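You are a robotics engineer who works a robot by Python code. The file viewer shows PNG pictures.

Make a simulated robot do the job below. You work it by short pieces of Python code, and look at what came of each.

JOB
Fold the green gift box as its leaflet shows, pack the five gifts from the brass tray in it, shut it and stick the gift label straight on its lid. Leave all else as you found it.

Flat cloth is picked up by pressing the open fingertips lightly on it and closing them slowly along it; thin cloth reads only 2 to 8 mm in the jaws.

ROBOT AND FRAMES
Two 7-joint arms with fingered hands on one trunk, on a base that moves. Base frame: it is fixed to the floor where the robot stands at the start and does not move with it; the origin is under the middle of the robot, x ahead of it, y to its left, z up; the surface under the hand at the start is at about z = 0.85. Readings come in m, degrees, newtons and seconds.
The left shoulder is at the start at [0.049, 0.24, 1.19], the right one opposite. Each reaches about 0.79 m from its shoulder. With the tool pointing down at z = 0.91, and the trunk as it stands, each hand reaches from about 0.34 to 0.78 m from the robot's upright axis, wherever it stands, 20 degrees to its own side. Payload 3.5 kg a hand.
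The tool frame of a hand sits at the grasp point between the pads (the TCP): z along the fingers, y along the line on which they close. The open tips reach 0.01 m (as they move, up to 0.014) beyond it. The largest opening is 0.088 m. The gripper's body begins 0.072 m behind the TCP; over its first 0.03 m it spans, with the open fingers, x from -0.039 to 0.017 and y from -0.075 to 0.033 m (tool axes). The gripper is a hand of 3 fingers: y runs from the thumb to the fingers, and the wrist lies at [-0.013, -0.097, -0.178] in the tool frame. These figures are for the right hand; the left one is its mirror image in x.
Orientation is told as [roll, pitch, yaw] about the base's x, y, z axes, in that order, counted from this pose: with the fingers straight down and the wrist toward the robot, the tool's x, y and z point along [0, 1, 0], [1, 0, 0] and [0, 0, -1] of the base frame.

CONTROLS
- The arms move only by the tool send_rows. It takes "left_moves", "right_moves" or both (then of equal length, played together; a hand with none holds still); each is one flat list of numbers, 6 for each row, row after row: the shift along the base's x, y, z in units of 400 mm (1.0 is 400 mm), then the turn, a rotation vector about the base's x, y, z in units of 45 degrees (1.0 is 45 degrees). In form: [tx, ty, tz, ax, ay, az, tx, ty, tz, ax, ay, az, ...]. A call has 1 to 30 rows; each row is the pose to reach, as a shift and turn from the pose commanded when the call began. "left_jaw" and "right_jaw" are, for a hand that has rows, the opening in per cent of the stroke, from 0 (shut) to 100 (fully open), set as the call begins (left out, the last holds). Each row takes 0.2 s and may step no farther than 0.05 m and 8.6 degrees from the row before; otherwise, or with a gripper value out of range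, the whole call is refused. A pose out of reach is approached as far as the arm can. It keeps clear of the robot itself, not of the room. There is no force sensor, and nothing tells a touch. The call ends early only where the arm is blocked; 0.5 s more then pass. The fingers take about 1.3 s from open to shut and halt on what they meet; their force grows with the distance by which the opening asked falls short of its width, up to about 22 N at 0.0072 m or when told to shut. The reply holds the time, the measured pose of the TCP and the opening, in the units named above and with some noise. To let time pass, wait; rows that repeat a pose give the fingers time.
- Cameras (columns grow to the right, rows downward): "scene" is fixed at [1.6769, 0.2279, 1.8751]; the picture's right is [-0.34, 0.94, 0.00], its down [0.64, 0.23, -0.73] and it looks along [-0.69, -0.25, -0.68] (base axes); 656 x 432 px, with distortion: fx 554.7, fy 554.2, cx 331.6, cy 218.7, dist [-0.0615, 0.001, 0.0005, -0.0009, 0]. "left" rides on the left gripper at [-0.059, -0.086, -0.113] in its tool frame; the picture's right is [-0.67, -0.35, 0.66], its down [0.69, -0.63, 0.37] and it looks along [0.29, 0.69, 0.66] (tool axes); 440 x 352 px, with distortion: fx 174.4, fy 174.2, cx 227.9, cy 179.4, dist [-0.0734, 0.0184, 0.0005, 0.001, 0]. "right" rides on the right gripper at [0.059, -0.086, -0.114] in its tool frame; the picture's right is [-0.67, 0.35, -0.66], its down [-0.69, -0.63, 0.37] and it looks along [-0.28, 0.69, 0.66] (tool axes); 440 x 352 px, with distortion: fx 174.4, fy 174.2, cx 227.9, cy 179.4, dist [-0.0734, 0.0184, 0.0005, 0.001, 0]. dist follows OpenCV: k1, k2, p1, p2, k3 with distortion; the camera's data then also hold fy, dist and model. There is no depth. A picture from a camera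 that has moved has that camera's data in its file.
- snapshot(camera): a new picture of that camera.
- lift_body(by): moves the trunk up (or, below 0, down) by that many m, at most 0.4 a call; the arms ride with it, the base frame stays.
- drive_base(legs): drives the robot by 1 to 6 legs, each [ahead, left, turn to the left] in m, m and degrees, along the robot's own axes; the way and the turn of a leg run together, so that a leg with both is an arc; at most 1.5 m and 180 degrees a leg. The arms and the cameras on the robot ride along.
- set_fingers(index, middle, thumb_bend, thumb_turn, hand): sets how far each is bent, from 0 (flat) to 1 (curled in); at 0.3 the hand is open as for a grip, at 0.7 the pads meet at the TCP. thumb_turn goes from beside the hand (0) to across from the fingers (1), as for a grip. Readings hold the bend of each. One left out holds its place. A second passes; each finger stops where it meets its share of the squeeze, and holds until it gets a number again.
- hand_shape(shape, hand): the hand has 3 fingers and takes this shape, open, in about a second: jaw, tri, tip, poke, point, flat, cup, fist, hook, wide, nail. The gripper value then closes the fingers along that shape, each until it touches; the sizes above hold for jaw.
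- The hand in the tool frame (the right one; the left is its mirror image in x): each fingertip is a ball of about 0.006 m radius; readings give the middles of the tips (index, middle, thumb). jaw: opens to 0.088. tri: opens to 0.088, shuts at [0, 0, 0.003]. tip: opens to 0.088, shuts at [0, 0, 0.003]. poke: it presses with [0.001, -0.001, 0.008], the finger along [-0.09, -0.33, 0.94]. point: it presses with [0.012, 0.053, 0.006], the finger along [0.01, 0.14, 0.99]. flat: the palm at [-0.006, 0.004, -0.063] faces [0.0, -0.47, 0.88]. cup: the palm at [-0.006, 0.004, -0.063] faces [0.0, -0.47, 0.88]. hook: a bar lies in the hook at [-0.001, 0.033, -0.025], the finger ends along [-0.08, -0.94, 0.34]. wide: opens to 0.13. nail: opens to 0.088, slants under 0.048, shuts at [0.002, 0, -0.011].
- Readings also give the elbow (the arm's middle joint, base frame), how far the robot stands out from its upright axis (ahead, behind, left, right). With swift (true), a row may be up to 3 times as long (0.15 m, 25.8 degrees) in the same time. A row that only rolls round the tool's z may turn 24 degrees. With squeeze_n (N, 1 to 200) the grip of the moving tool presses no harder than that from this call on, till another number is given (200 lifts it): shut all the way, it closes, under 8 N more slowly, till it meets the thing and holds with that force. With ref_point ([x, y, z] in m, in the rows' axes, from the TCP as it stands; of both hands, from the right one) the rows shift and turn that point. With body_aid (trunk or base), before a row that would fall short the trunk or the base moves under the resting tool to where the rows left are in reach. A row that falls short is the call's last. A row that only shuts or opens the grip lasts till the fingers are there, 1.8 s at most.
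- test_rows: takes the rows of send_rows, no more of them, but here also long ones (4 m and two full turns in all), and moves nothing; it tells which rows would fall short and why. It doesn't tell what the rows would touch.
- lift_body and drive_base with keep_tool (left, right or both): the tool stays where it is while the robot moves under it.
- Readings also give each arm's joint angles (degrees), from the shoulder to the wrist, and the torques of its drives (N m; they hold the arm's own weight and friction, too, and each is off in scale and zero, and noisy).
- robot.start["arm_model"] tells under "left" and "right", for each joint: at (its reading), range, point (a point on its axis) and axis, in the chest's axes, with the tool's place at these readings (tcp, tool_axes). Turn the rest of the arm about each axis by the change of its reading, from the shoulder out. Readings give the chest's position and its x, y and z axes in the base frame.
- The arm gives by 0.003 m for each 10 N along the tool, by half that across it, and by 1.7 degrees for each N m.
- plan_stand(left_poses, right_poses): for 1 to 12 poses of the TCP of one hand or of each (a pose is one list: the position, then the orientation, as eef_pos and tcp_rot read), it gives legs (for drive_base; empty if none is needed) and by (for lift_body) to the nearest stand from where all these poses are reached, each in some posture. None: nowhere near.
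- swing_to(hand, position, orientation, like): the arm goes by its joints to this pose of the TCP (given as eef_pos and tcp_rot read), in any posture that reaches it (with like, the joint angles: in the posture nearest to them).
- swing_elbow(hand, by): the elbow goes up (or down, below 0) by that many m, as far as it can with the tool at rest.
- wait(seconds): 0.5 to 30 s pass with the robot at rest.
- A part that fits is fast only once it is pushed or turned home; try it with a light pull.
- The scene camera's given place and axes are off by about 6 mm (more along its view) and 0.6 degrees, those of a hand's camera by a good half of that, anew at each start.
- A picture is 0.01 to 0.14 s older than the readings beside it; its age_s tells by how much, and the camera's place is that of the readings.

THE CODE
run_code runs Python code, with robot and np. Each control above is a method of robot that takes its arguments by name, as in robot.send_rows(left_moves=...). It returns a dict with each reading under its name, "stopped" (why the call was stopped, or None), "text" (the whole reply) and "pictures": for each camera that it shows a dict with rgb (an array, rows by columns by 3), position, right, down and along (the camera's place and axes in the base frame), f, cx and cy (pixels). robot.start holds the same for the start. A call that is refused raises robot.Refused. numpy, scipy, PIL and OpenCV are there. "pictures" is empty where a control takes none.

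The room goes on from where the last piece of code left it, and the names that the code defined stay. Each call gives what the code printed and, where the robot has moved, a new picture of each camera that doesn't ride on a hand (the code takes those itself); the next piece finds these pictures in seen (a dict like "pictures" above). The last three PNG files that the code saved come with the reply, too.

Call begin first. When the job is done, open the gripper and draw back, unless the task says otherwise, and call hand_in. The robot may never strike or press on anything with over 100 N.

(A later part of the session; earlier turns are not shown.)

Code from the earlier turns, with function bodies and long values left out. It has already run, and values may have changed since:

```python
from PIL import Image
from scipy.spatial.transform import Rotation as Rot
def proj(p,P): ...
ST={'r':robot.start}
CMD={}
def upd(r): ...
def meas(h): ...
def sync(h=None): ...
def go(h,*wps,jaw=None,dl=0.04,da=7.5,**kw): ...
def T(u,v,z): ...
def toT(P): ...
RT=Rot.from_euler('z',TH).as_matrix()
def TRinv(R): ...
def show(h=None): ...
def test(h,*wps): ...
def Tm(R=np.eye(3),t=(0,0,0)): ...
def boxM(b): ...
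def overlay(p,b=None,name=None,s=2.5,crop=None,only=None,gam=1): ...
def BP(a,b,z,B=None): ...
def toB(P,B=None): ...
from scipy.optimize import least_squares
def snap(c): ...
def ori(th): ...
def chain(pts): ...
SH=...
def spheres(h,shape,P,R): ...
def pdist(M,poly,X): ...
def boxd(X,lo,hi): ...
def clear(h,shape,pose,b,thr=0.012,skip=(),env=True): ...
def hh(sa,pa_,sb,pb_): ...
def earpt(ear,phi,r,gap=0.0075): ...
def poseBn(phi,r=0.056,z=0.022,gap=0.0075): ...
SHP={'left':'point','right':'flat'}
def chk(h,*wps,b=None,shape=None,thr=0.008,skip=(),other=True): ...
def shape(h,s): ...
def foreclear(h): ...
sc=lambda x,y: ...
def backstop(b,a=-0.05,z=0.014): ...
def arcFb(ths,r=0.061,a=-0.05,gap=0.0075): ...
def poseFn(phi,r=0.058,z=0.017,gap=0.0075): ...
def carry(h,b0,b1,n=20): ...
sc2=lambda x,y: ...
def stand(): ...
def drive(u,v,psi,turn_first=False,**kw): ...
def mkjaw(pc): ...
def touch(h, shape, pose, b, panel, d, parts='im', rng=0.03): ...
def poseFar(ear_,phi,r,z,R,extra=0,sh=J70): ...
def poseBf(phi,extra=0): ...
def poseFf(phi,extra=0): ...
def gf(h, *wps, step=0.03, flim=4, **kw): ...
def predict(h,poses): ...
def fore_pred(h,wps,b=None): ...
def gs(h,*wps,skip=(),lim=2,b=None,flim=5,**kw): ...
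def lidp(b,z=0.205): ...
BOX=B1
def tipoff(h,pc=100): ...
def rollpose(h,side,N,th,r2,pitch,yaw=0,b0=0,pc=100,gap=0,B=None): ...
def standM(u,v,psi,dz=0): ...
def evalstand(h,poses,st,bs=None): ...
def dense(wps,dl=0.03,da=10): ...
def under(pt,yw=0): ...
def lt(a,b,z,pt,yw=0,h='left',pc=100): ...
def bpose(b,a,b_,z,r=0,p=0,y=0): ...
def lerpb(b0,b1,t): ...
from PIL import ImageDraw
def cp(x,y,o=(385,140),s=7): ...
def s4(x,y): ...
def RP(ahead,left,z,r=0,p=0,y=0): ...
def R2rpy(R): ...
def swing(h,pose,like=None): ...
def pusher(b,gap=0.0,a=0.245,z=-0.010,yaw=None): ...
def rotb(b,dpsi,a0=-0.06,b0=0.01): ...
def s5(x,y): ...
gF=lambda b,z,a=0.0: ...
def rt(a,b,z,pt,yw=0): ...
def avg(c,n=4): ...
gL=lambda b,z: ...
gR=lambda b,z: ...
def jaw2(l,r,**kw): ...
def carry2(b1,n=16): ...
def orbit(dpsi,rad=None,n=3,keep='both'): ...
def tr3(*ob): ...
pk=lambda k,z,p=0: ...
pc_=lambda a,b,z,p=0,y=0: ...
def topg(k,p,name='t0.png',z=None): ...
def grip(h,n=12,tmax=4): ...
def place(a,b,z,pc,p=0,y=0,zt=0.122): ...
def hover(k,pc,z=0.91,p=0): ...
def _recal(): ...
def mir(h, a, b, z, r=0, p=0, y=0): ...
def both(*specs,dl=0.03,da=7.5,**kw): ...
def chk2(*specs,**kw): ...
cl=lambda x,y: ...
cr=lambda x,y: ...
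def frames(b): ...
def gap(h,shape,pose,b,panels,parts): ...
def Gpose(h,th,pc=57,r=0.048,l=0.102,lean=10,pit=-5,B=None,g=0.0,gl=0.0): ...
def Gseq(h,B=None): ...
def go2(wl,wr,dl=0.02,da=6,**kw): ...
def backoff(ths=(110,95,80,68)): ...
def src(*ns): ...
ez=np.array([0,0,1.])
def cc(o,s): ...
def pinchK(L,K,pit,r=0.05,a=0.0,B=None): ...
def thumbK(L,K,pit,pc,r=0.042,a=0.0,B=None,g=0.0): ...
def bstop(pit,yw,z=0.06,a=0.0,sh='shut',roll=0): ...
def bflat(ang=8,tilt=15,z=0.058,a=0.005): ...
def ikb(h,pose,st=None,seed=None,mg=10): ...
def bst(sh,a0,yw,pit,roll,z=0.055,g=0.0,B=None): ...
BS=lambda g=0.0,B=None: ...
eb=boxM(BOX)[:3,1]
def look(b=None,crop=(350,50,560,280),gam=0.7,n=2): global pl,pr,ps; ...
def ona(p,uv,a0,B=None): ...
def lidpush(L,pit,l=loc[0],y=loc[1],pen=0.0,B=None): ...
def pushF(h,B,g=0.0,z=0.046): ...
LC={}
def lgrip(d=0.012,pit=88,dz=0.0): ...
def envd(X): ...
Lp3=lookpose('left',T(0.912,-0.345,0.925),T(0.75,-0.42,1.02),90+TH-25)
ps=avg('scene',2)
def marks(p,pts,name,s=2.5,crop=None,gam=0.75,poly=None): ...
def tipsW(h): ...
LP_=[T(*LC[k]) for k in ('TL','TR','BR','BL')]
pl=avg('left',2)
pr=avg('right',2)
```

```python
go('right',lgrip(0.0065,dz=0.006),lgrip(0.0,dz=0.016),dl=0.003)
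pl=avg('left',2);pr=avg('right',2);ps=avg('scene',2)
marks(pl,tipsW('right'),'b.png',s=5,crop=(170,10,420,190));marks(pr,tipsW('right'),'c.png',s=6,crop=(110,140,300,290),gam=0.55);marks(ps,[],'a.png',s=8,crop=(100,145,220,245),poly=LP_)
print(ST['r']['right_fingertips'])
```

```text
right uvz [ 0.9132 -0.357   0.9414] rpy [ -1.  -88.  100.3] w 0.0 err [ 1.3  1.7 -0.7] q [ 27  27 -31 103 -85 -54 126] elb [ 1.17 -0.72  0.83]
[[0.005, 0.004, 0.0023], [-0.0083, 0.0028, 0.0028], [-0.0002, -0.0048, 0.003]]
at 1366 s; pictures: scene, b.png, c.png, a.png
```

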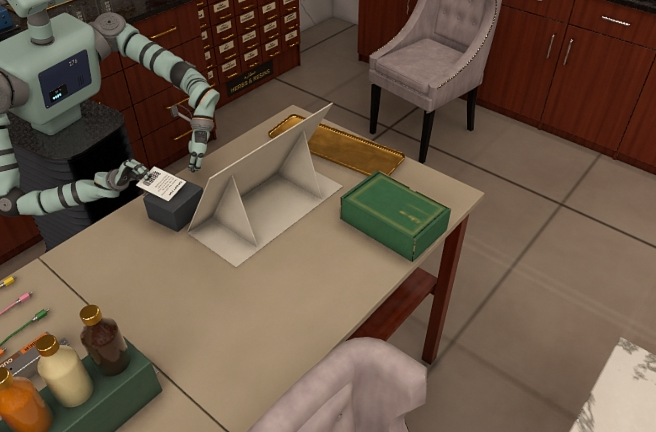

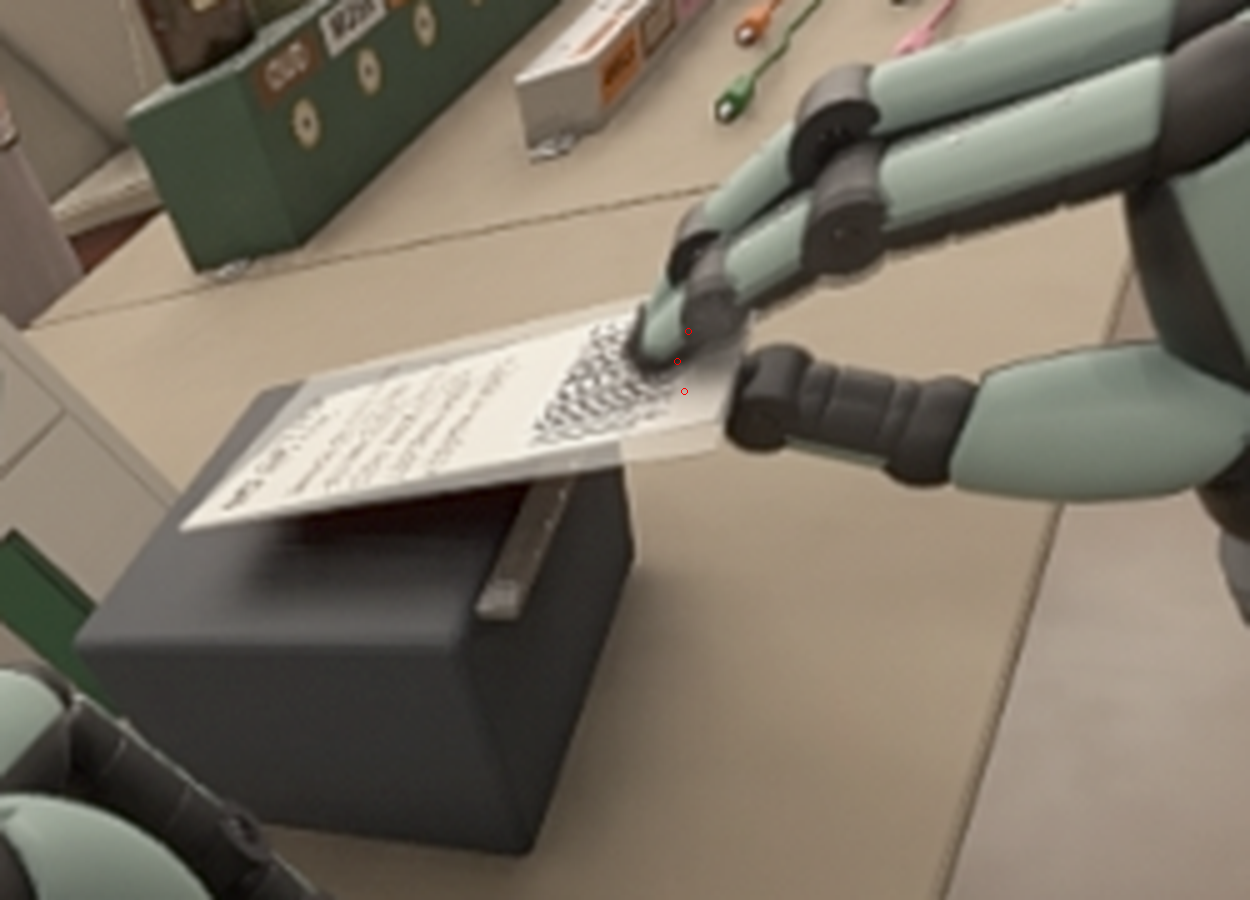

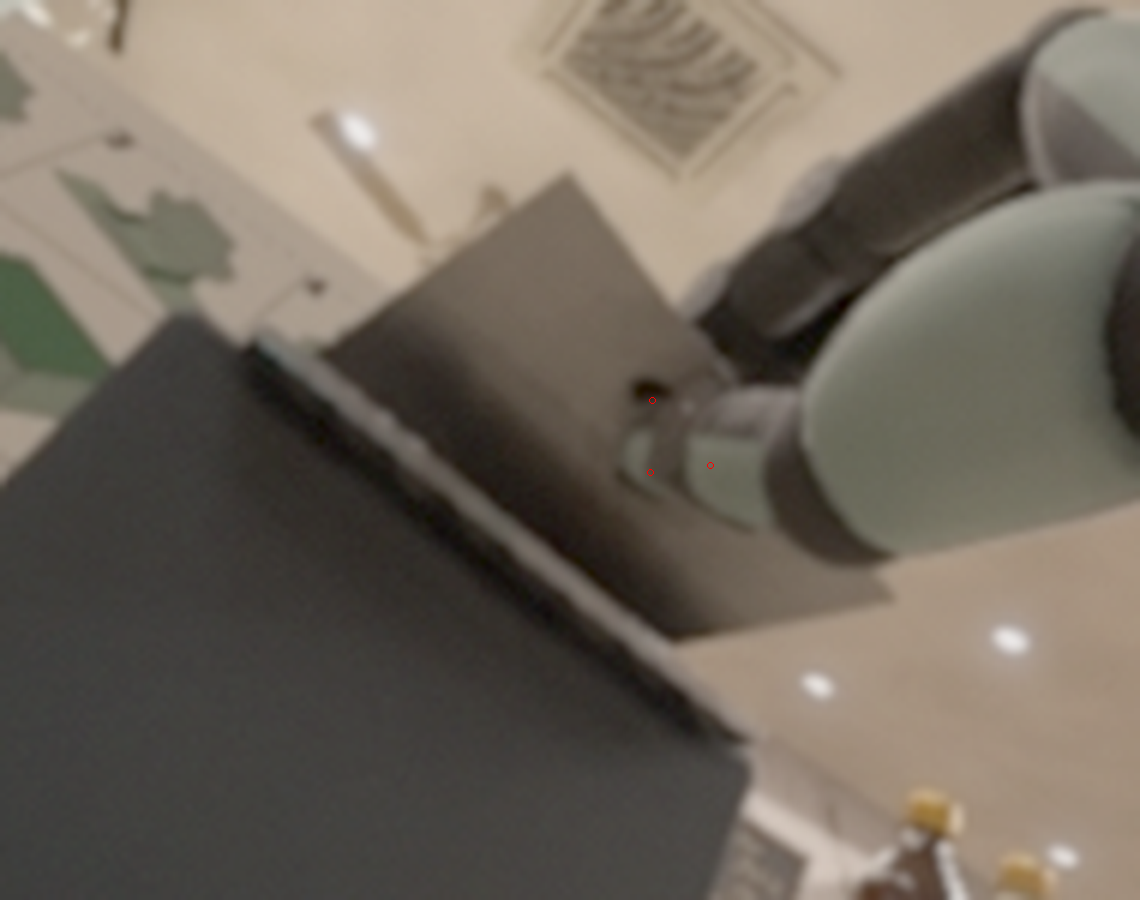

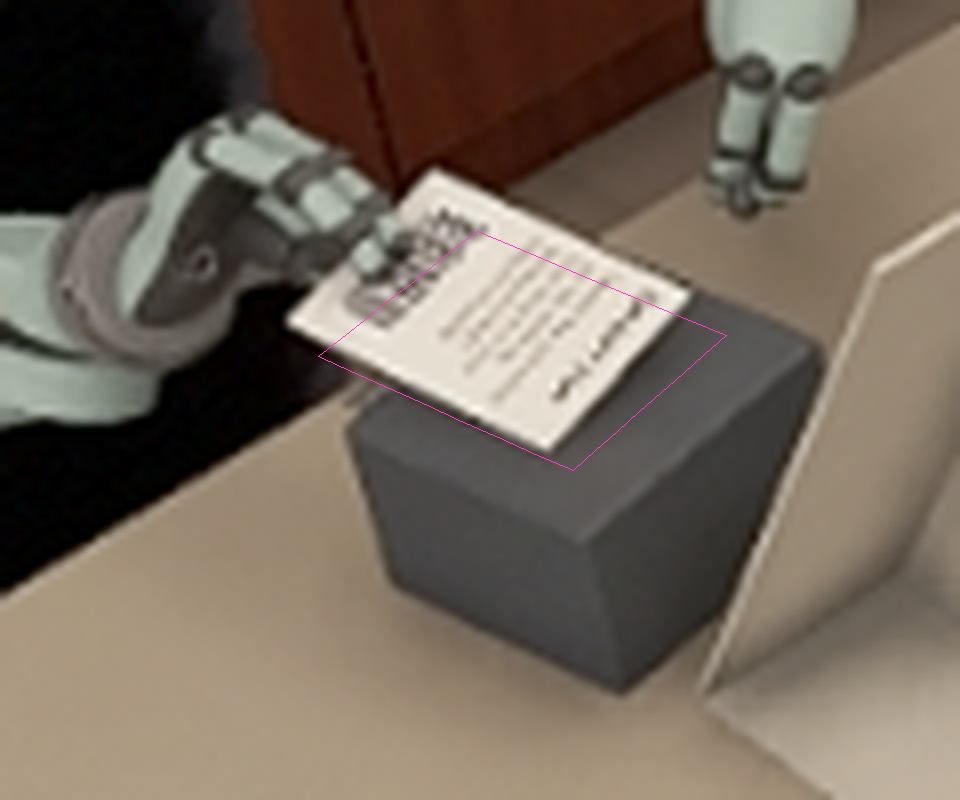

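```python
go('right',lgrip(0.0,dz=0.03),dl=0.004)
ims=[]
for i in range(4):
    upd(robot.wait(seconds=0.7));p=snap('right');q=snap('left')
    ims.append(np.vstack([np.array(overlay(p,None,None,s=2,crop=(120,140,290,290),gam=0.6)),np.array(overlay(q,None,None,s=2,crop=(190,10,360,160),gam=0.7))]))
    print(np.round(ST['r']['right_fingertips'],4).tolist(),ST['r']['right_bend'])
Image.fromarray(np.hstack(ims)).save('a.png')
```

```text
right uvz [ 0.9123 -0.3574  0.9548] rpy [ -0.3 -87.8  99.6] w 0.0 err [ 0.4  1.3 -1.3] q [ 28  27 -30 105 -82 -52 123] elb [ 1.17 -0.72  0.83]
[[0.005, 0.0047, 0.003], [-0.0083, 0.0028, 0.0028], [0.0004, -0.0036, 0.0027]] [0.71, 0.71, 0.7, 1.0]
[[0.005, 0.0047, 0.003], [-0.0088, 0.0029, 0.0035], [0.0004, -0.0036, 0.0027]] [0.71, 0.71, 0.7, 1.0]
[[0.005, 0.0047, 0.003], [-0.0071, 0.0034, 0.0044], [0.0004, -0.0036, 0.0027]] [0.71, 0.71, 0.7, 1.0]
[[0.005, 0.0047, 0.003], [-0.0071, 0.0034, 0.0044], [0.0004, -0.0036, 0.0027]] [0.71, 0.71, 0.7, 1.0]
at 1377 s; pictures: scene, a.png
```

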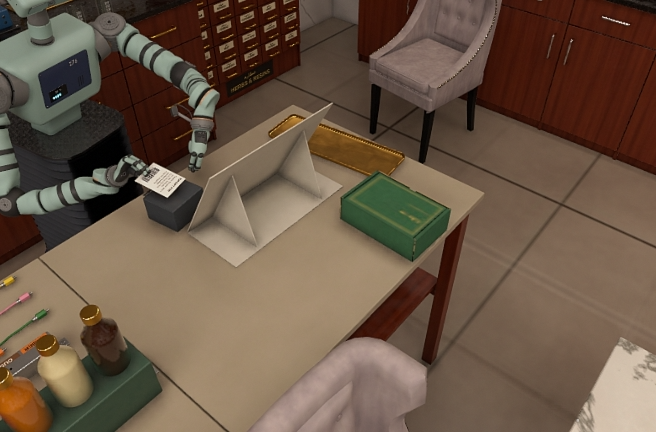

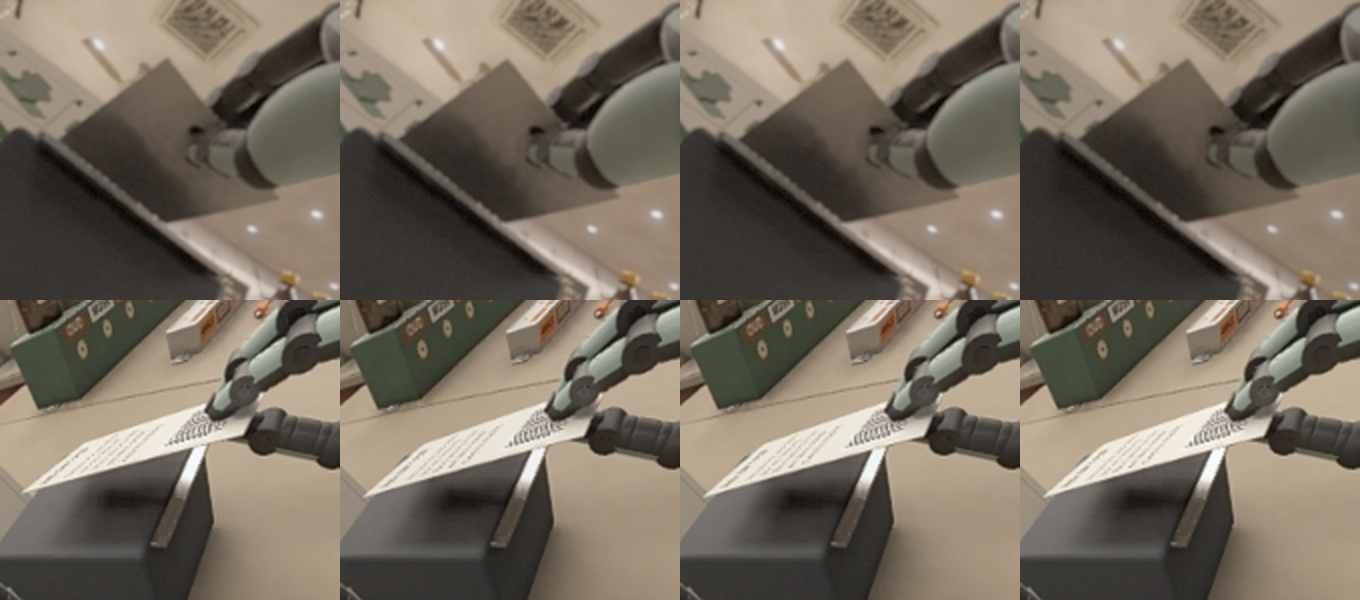

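```python
ims=[]
for dz in (0.04,0.05,0.06):
    go('right',lgrip(0.0,dz=dz),dl=0.004,quiet=True);p=snap('right');q=snap('left')
    ims.append(np.vstack([np.array(overlay(p,None,None,s=2.4,crop=(110,140,290,300),gam=0.6)),np.array(overlay(q,None,None,s=2.4,crop=(180,0,360,160),gam=0.7))]))
    print(np.round(ST['r']['right_fingertips'],4).tolist(),ST['r']['right_bend'])
Image.fromarray(np.hstack(ims)).save('a.png')
```

```text
[[0.005, 0.0047, 0.003], [-0.0071, 0.0034, 0.0044], [0.0004, -0.0036, 0.0027]] [0.71, 0.71, 0.7, 1.0]
[[0.0056, 0.0044, 0.0035], [-0.0071, 0.0034, 0.0044], [-0.0004, -0.0047, 0.0019]] [0.71, 0.71, 0.7, 1.0]
[[0.0056, 0.0044, 0.0035], [-0.0071, 0.0034, 0.0044], [-0.0004, -0.004, 0.0021]] [0.71, 0.71, 0.7, 1.0]
at 1385 s; pictures: scene, a.png
```

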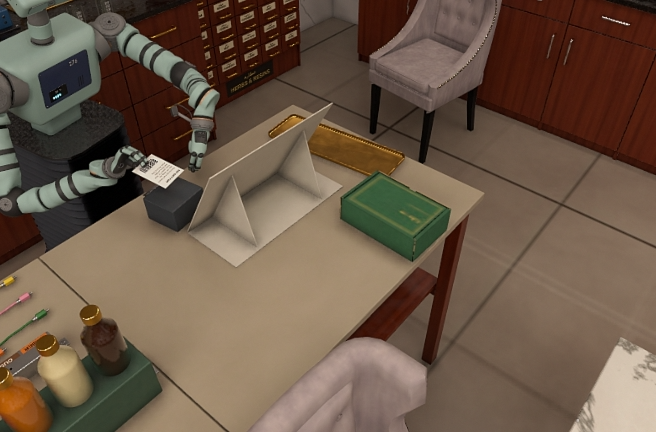

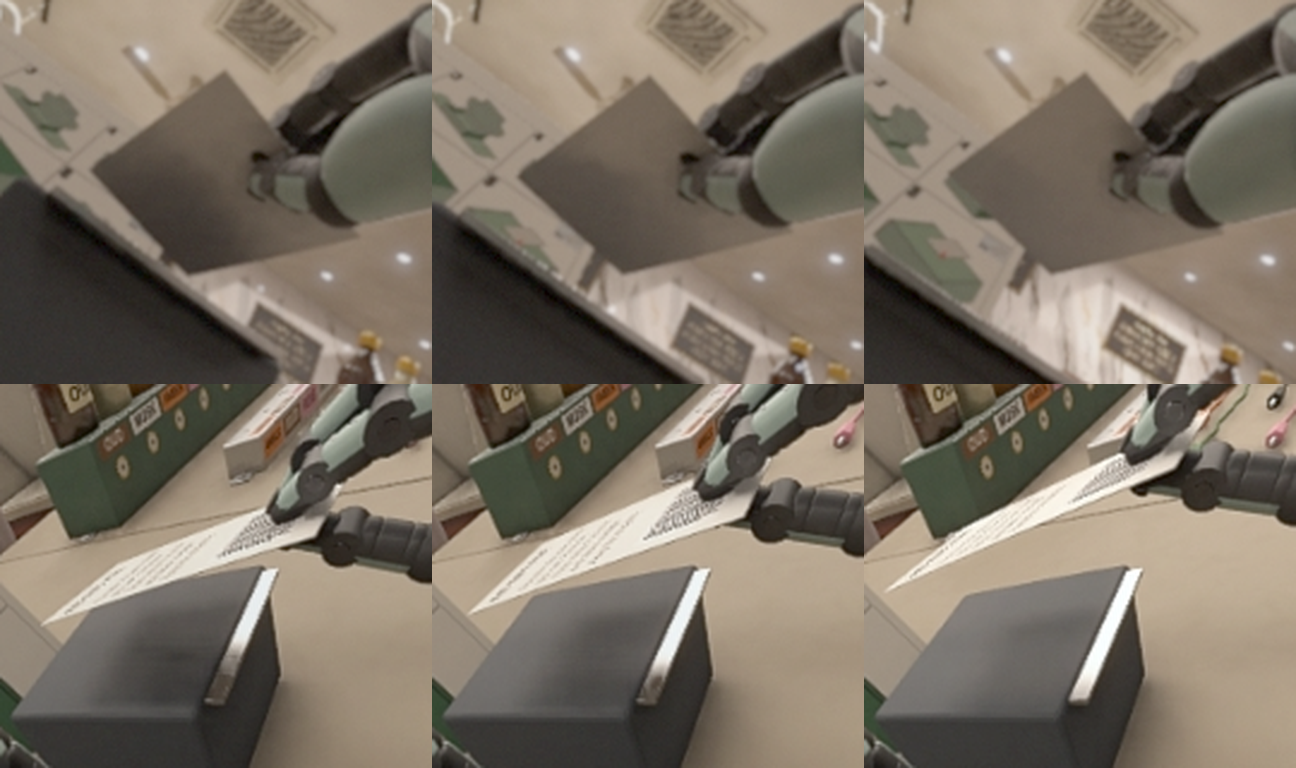

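```python
LW,LL=0.0775,0.1157
LAB=np.array([(-LW/2,0,0),(-LW/2,LL,0),(LW/2,LL,0),(LW/2,0,0)])  # BL,TL,TR,BR
def fitlabel(obs,M0):
    def mk(x): return M0@Tm(Rot.from_rotvec(x[3:]).as_matrix(),x[:3])
    def res(x):
        M=mk(x);o=[]
        for p,i,uv in obs:o+=list(proj(p,M[:3,:3]@LAB[i]+M[:3,3])-(np.array(uv)-0.5))
        return np.array(o+list(x[:3]*20)+list(x[3:]*1))
    r=least_squares(res,np.zeros(6));return mk(r.x),r.fun[:-6].round(1)
def toolM(h): P,R=meas(h);return Tm(R,P)
ML0=Tm(np.array([[-1,0,0],[0,0,1],[0,1,0.]]),(0,0,-0.01))
pa=snap('right');Ma=toolM('right')
upd(robot.wait(seconds=15))
pb=snap('right')
I=np.hstack([np.array(overlay(p,None,None,s=5,crop=(135,160,270,265),gam=0.6)) for p in (pa,pb)]);Image.fromarray(I).save('a.png')
print(np.round(ST['r']['right_fingertips'],4).tolist())
```

```text
[[0.0064, 0.0044, 0.0031], [-0.0093, 0.0031, 0.0038], [-0.0003, -0.0042, 0.003]]
at 1403 s; pictures: scene, a.png
```

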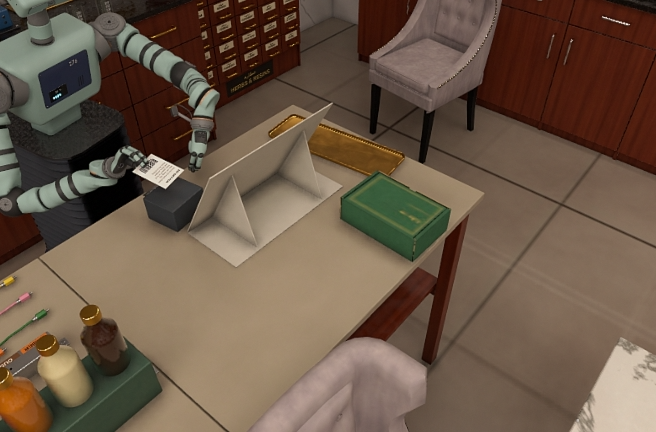

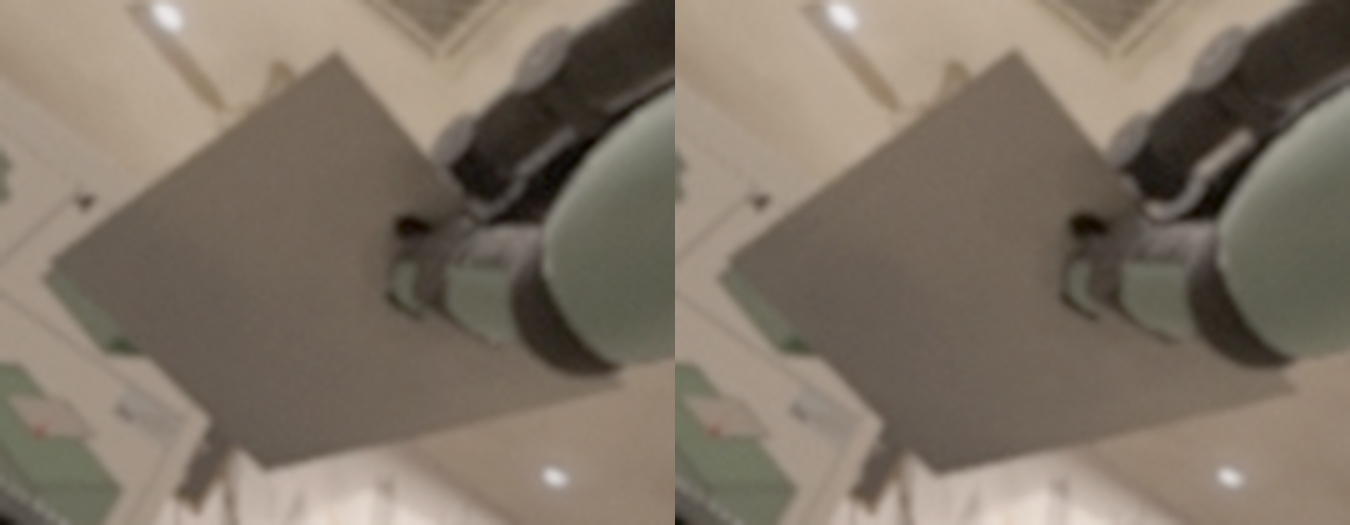

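```python
q5=cc((135,160),5)
M,r_=fitlabel([(pb,0,q5(1017-675,47)),(pb,1,q5(728-675,263)),(pb,2,q5(938-675,478)),(pb,3,q5(1297-675,393))],Ma@ML0)
MLT=np.linalg.inv(Ma)@M
def lrep(M):
    R=RT.T@M[:3,:3];return 'org',toT(M[:3,3]).round(4),'yaw',np.degrees(np.arctan2(R[1,1],R[0,1])).round(1),'pitch',np.degrees(np.arcsin(R[2,1])).round(1),'roll',np.degrees(np.arcsin(R[2,0])).round(1)
print(r_,lrep(M),MLT.round(4))
gs('left',(CMD['left'][0]+0.1*ez,CMD['left'][1]),RP(0.52,0.24,1.03,0,-30,-12))
go('right',lgrip(-0.02,dz=0.08),lgrip(-0.06,dz=0.12),dl=0.01)
upd(robot.lift_body(by=0.15));upd(robot.wait(seconds=0.5));sync();show()
print(ST['r']['stands out'],ST['r']['chest position'])
overlay(snap('right'),None,'c.png',s=2.5,gam=0.7);
```

```text
[-0.1  0.4 -0.  -0.6 -0.   0.5  0.2 -0.3] ('org', array([ 0.9135, -0.3643,  0.9938]), 'yaw', np.float64(100.6), 'pitch', np.float64(-6.9), 'roll', np.float64(-7.9)) [[-0.9905  0.0236 -0.1357  0.    ]
 [-0.1372 -0.0851  0.9869  0.008 ]
 [ 0.0118  0.9961  0.0875 -0.008 ]
 [ 0.      0.      0.      1.    ]]
left uvz [ 0.534  -0.5004  1.0294] rpy [  0.4 -29.6  88. ] w 0.0 err [-1.7 -1.3 -0.6] q [ 40  71  -8 136  66 -82  73] elb [ 0.32 -0.85  1.02]
right uvz [ 0.9218 -0.4175  1.0467] rpy [ -2.4 -88.  101.6] w 0.0 err [0.3 0.4 0.6] q [ 25  28 -26 128 -60 -50  92] elb [ 1.18 -0.73  0.83]
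left uvz [ 0.5346 -0.5003  1.1794] rpy [  0.1 -29.7  88.1] w 0.0 err [0. 0. 0.] q [ 40  68 -22 126  60 -74  69] elb [ 0.34 -0.87  1.19]
right uvz [ 0.9211 -0.4177  1.1967] rpy [ -5.6 -87.8 104.5] w 0.0 err [0. 0. 0.] q [ 14  -2  -9 116 -82 -13  80] elb [ 1.06 -0.82  0.96]
[0.546, 0.256, 0.571, 0.298] [0.4772, -1.2168, 1.2493]
at 1415 s; pictures: scene, c.png
```

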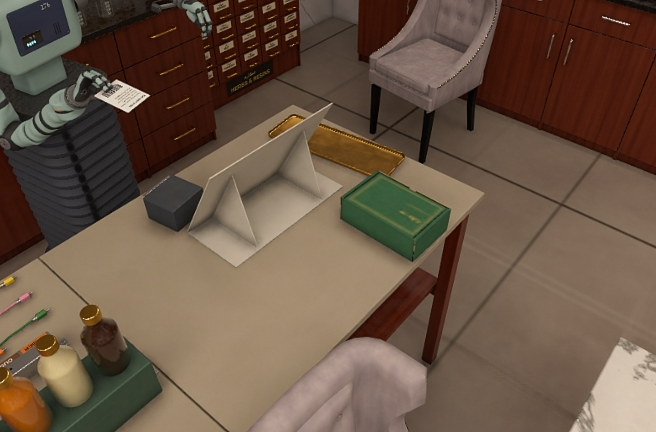

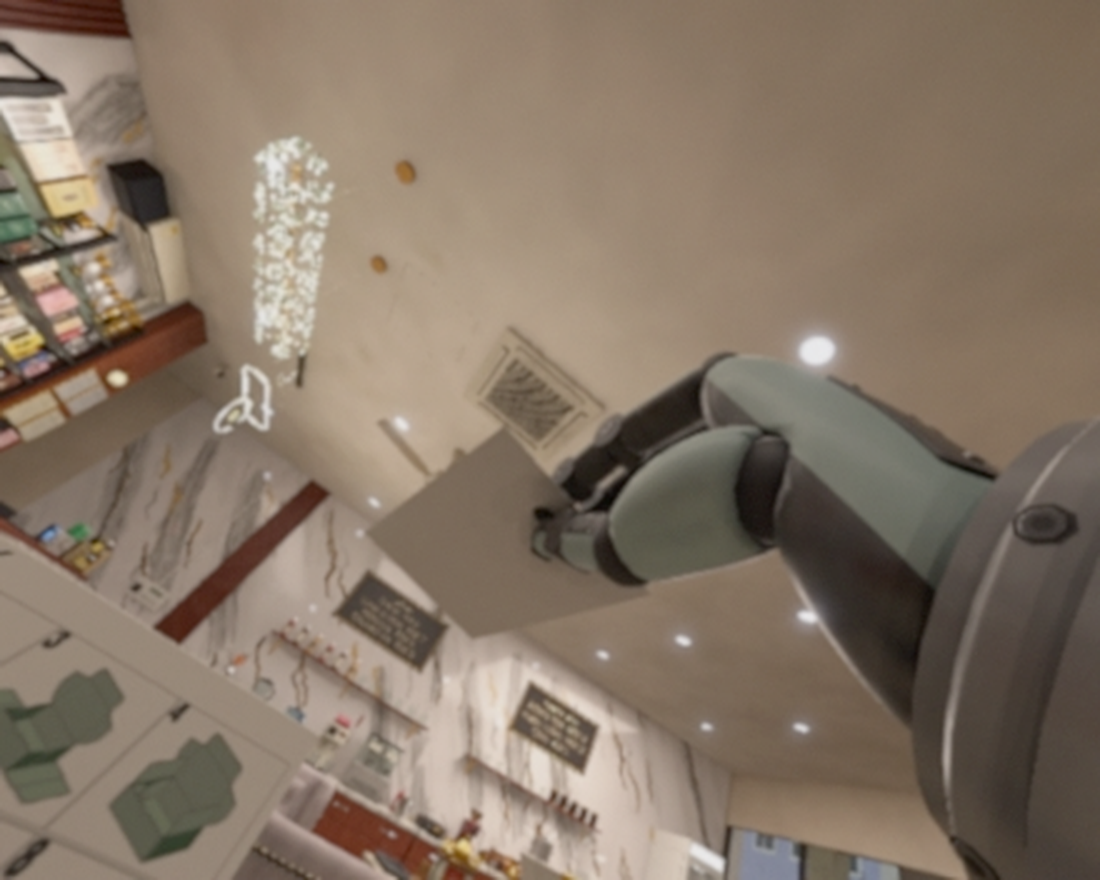

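```python
drive(-0.14,-0.90,0)
p=snap('right');overlay(p,None,'c.png',s=2.5,gam=0.7);
```

```text
drive None [-0.139 -0.902  0.3  ]
left uvz [ 0.3792 -0.6623  1.1795] rpy [  0.  -29.7 -11.9] w 0.0 err [0. 0. 0.] q [ 40  68 -21 126  60 -74  69] elb [ 0.05 -0.4   1.19]
right uvz [ 0.3956 -1.0587  1.1959] rpy [ -5.5 -87.9   4.3] w 0.0 err [0. 0. 0.] q [ 14  -2  -9 116 -81 -13  80] elb [-0.03 -1.13  0.96]
at 1428 s; pictures: scene, c.png
```

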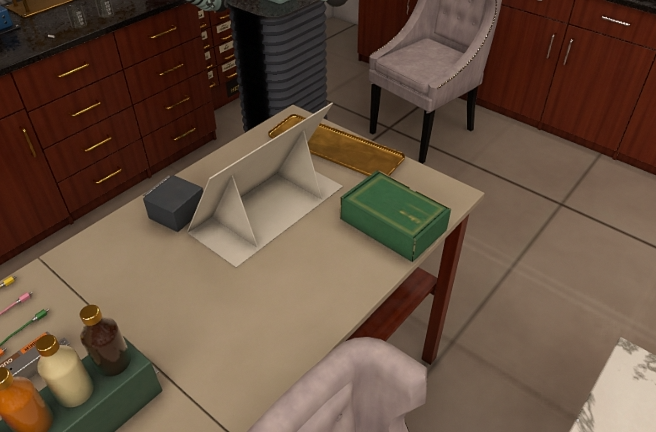

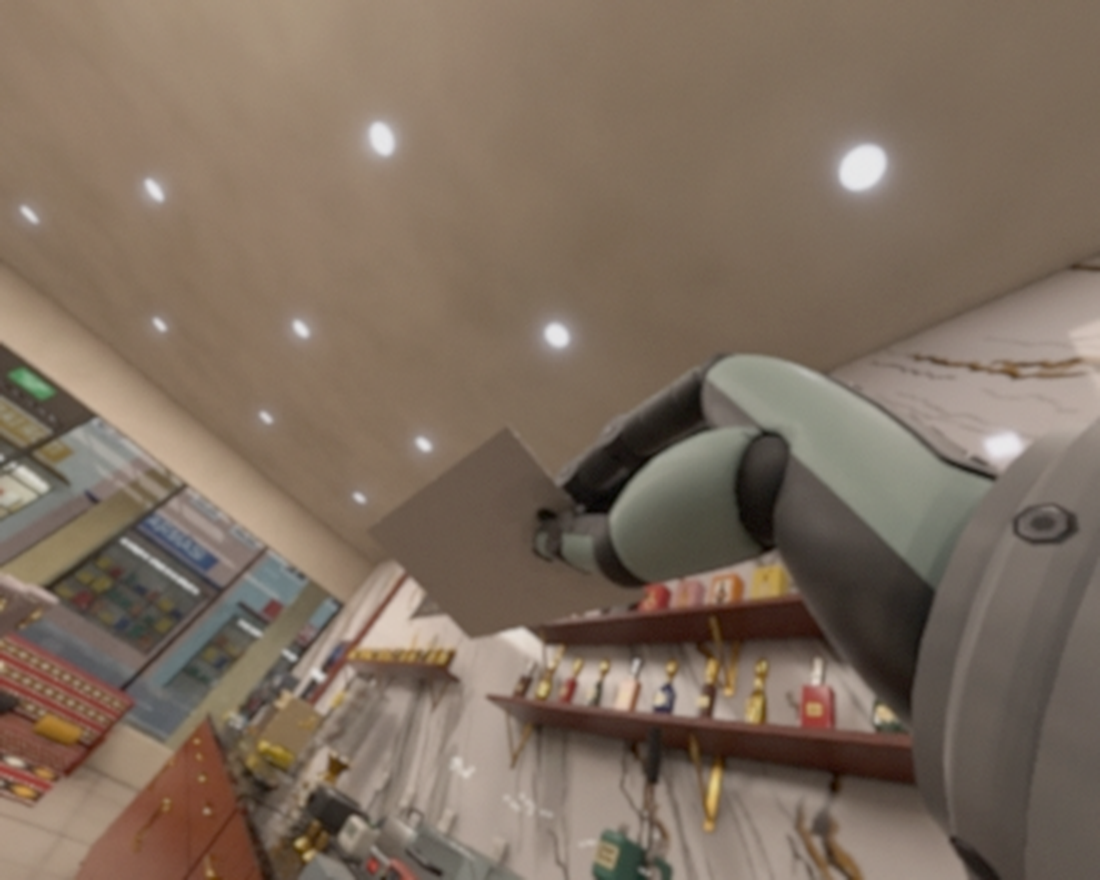

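```python
ZL=0.076
def labpose(slope,dz=0.0,a=0.019,bfar=0.057,yaw=0.0,B=None):
    B=B or BOX;Mb=boxM(B)[:3,:3]
    R=Mb@Rot.from_euler('z',yaw,degrees=True).as_matrix()@Rot.from_euler('x',-slope,degrees=True).as_matrix()
    return Tm(R,BP(a,bfar,ZL+dz,B)-R@np.array([0,LL,0]))
def handfor(M,MLT_=None):
    X=M@np.linalg.inv(MLT if MLT_ is None else MLT_);return (X[:3,3],X[:3,:3])
Pr=handfor(labpose(23));print(toB(Pr[0]).round(3),TRinv(Pr[1]).round(1),clear('right','shut',Pr,BOX,0.04))
Pr2=(Pr[0]-0.014*ez-0.005*eb,Pr[1]);print(clear('right','shut',Pr2,BOX,0.04))
print(SH['poke'])
def poke(a,b,z,yw=50,pit=20,roll=0):
    R=mir('left',0,0,0,roll,-pit,yw)[1];tt=np.array(SH['poke']['i'][-1][:3])*0.001*[-1,1,1]
    return (BP(a,b,z+0.006)-R@tt,R)
for st in ((-0.03,0.42,-18,0),(-0.03,0.42,-18,-0.06),(0.0,0.48,-28,-0.04),(-0.03,0.35,-10,-0.04)):
    e,q,el=ikb('right',Pr2,st,[40,35,-65,105,-40,-75,130],10);print(st,'R',round(e,4),q.round(),toT(el).round(2))
    for yw,pit in ((40,20),(55,20),(55,35),(70,25),(45,5)):
        P=poke(0.019,0.038,0.082,yw,pit);e,q,el=ikb('left',P,st,None,12)
        print('   ',yw,pit,round(e,4),q.round(),hh('poke',P,'shut',Pr))
```

```text
[ 0.02  -0.044  0.111] [-23.5 -70.3  21.1] [('wrist', 'table', 32), ('cam', 'table', 35), ('i', 'L', 28), ('m', 'L', 32), ('t', 'F', 17), ('t', 'L', 21), ('t', 'K', 21)]
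[('wrist', 'table', 18), ('cam', 'table', 21), ('i', 'F', 30), ('i', 'L', 14), ('i', 'K', 26), ('m', 'F', 34), ('m', 'L', 18), ('m', 'K', 30), ('t', 'F', 4), ('t', 'L', 9), ('t', 'K', 9)]
{'i': [(6, 25, -66, 7), (5, 18, -31, 7), (3, 9, -11, 6), (2, 2, 3, 6)], 'm': [(-11, 25, -66, 7), (-9, 26, -28, 7), (-8, 6, -20, 6), (-8, -2, -34, 6)], 't': [(2, -27, -75, 14), (4, -34, -42, 11), (7, -14, -20, 7), (9, 1, -33, 6)]}
(-0.03, 0.42, -18, 0) R 0.0003 [ 45.  28. -76.  73. -63. -68. 149.] [0.1  0.03 1.05]
    40 20 0.0004 [ 60.  11. -45.  52.  33. -41.  40.] (np.float64(0.001), 'cam', 'palm')
    55 20 0.0002 [ 63.  12. -46.  44.  67. -33.  -2.] (np.float64(0.035), 'cam', 'palm')
    55 35 0.0003 [ 61.  19. -63.  50.  54.  -5.  12.] (np.float64(0.045), 't', 'i')
    70 25 0.0003 [ 66.   8. -36.  25. 111. -41. -56.] (np.float64(0.055), 't', 'i')
    45 5 0.0003 [ 72.   4. -42.  29.  61. -50.  16.] (np.float64(0.026), 'cam', 'palm')
(-0.03, 0.42, -18, -0.06) R 0.0 [ 48.  34. -74.  86. -55. -66. 138.] [0.1  0.01 1.02]
    40 20 0.0001 [ 62.  14. -42.  60.  39. -52.  42.] (np.float64(0.001), 'cam', 'palm')
    55 20 0.0004 [ 64.  15. -41.  54.  63. -44.   9.] (np.float64(0.035), 'cam', 'palm')
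    55 35 0.0004 [ 59.  20. -48.  61.  53. -21.  11.] (np.float64(0.045), 't', 'i')
    70 25 0.0004 [ 65.  14. -36.  42.  97. -45. -34.] (np.float64(0.055), 't', 'i')
    45 5 0.0004 [ 73.   9. -40.  41.  62. -61.  25.] (np.float64(0.026), 'cam', 'palm')
(0.0, 0.48, -28, -0.04) R 0.0003 [ 51.  31. -78.  78. -66. -61. 151.] [0.08 0.06 1.04]
    40 20 0.0002 [ 56.  17. -42.  68.  30. -58.  56.] (np.float64(0.001), 'cam', 'palm')
    55 20 0.0001 [ 57.  20. -40.  64.  48. -47.  27.] (np.float64(0.035), 'cam', 'palm')
    55 35 0.0001 [ 49.  21. -39.  69.  29. -28.  31.] (np.float64(0.045), 't', 'i')
    70 25 0.0001 [ 58.  22. -41.  58.  80. -37. -13.] (np.float64(0.055), 't', 'i')
    45 5 0.0001 [ 66.  15. -41.  53.  54. -66.  41.] (np.float64(0.026), 'cam', 'palm')
(-0.03, 0.35, -10, -0.04) R 0.0004 [ 42.  31. -72.  89. -51. -75. 132.] [ 0.14 -0.03  1.01]
    40 20 0.0002 [ 60.  13. -44.  61.  44. -47.  32.] (np.float64(0.001), 'cam', 'palm')
    55 20 0.0002 [ 63.  14. -42.  53.  73. -43.  -4.] (np.float64(0.035), 'cam', 'palm')
    55 35 0.0004 [ 63.  22. -62.  59.  83. -11. -14.] (np.float64(0.045), 't', 'i')
    70 25 0.0002 [ 66.  11. -36.  37. 107. -49. -46.] (np.float64(0.055), 't', 'i')
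    45 5 0.0001 [ 71.   8. -42.  43.  65. -60.  17.] (np.float64(0.026), 'cam', 'palm')
at 1428 s; pictures: none, as the robot has not moved
```

```python
drive(-0.14,0.44,0)
drive(-0.015,0.44,-21)
r=upd(robot.swing_elbow(hand='right',by=0.12));print(r['stopped']);upd(robot.wait(seconds=0.5));sync('right');show('right')
Ph=handfor(labpose(23,dz=0.10,bfar=0.03))
w=[(Ph[0]+0.1*ez,Ph[1]),Ph,Pr]
print(chk('right',*w),fore_pred('right',w),test('right',*w)['text'][:80])
p=snap('right');overlay(p,None,'c.png',s=2.5,gam=0.7);
```

```text
drive None [-0.133  0.431 -0.5  ]
left uvz [0.3912 0.6658 1.1789] rpy [  0.1 -29.7 -12.4] w 0.0 err [0. 0. 0.] q [ 40  68 -21 126  60 -74  69] elb [0.06 0.93 1.19]
right uvz [0.4032 0.2696 1.1968] rpy [ -5.7 -87.8   4. ] w 0.0 err [0. 0. 0.] q [ 14  -2  -9 116 -81 -13  80] elb [-0.02  0.21  0.96]
drive None [ -0.01   0.44 -21.1 ]
left uvz [0.5571 0.4778 1.1803] rpy [ -0.  -29.7 -32.7] w 0.0 err [0. 0. 0.] q [ 40  68 -21 126  60 -74  69] elb [0.34 0.84 1.19]
right uvz [0.4308 0.1025 1.1965] rpy [ -5.5 -87.9 -16.6] w 0.0 err [0. 0. 0.] q [ 14  -2  -9 116 -81 -13  80] elb [0.01 0.2  0.96]
None
right uvz [0.431  0.1026 1.1965] rpy [ -4.9 -87.9 -17.1] w 0.0 err [0. 0. 0.] q [ 37  45 -49 118 -47 -78 118] elb [ 0.04 -0.02  1.08]
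every row is in reach
{} ({'table': 30}, array([0.09, 0.04, 1.05]), array([ 41.,  29., -69.,  78., -71., -61., 145.])) every row is in reach
right fingertips at the last pose, as now bent (base frame
at 1446 s; pictures: scene, c.png
```

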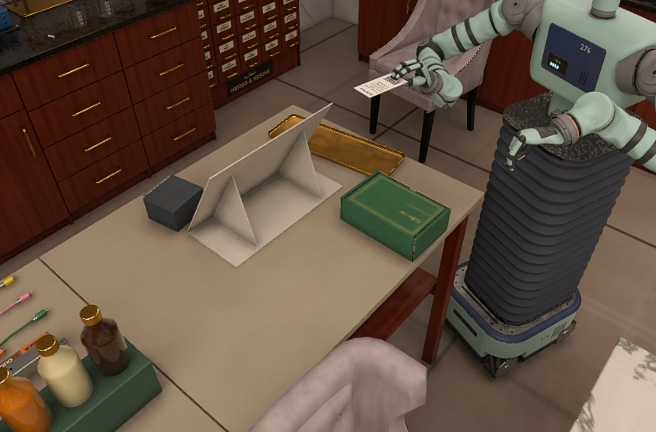

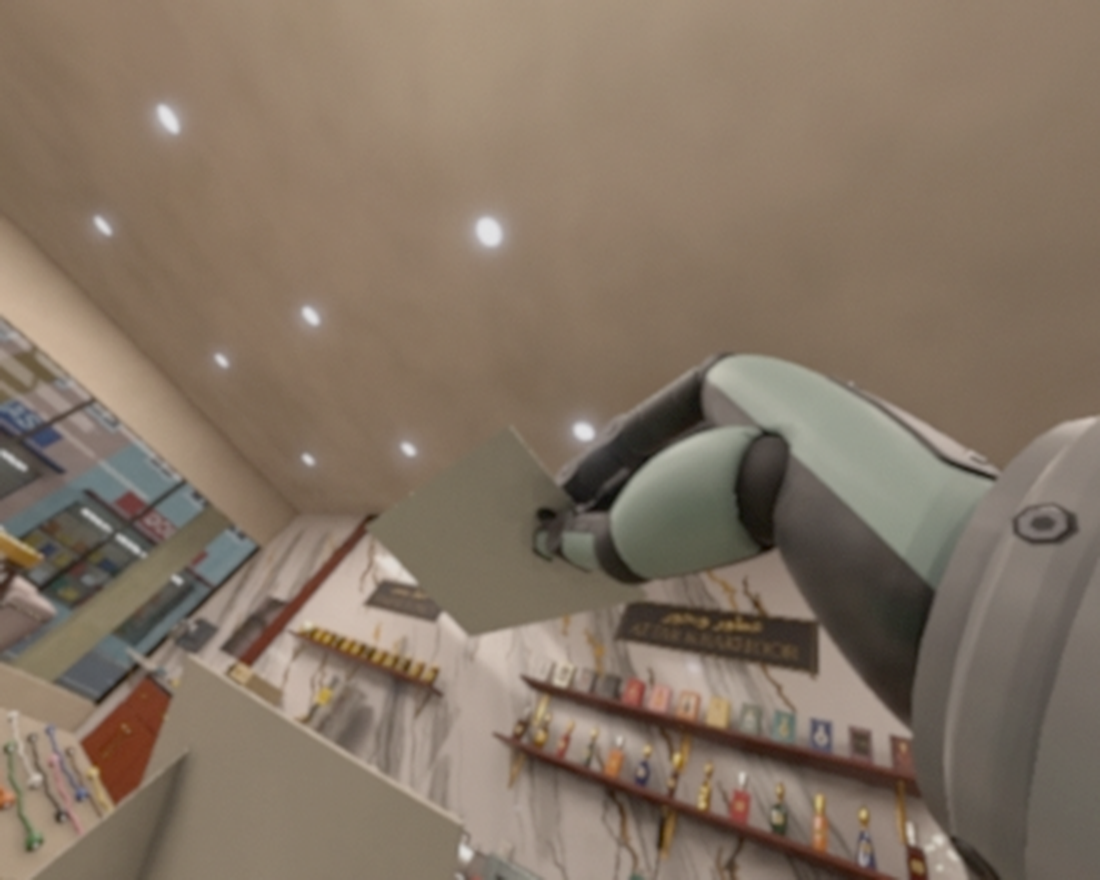

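```python
gs('right',(Ph[0]+0.1*ez,Ph[1]),(Ph[0]+0.03*ez,Ph[1]),dl=0.02,da=4)
upd(robot.lift_body(by=-0.04));upd(robot.wait(seconds=0.5));sync()
shape('left','poke')
Pv=poke(-0.085,0.06,0.16,58,10)
print(chk('left',Pv,thr=0.03),fore_pred('left',[Pv]))
gs('left',Pv)
look(crop=(300,80,540,290))
```

```text
right uvz [0.4847 0.1952 1.0949] rpy [-23.8 -70.5  21.4] w 0.0 err [-0.9  1.7  0.7] q [ 45  42 -63 107 -46 -59 118] elb [ 0.07 -0.01  1.09]
{} ({}, array([0.41, 0.64, 1.14]), array([ 67.,  37., -44.,  73.,  84., -64.,  18.]))
left uvz [0.6233 0.2923 1.0219] rpy [ -0.2 -10.  -60.9] w 0.0 err [ 0.4 -2.6  0.3] q [ 68  37 -44  73  84 -65  18] elb [0.41 0.64 1.13]
at 1457 s; pictures: scene, a.png, b.png, c.png
```

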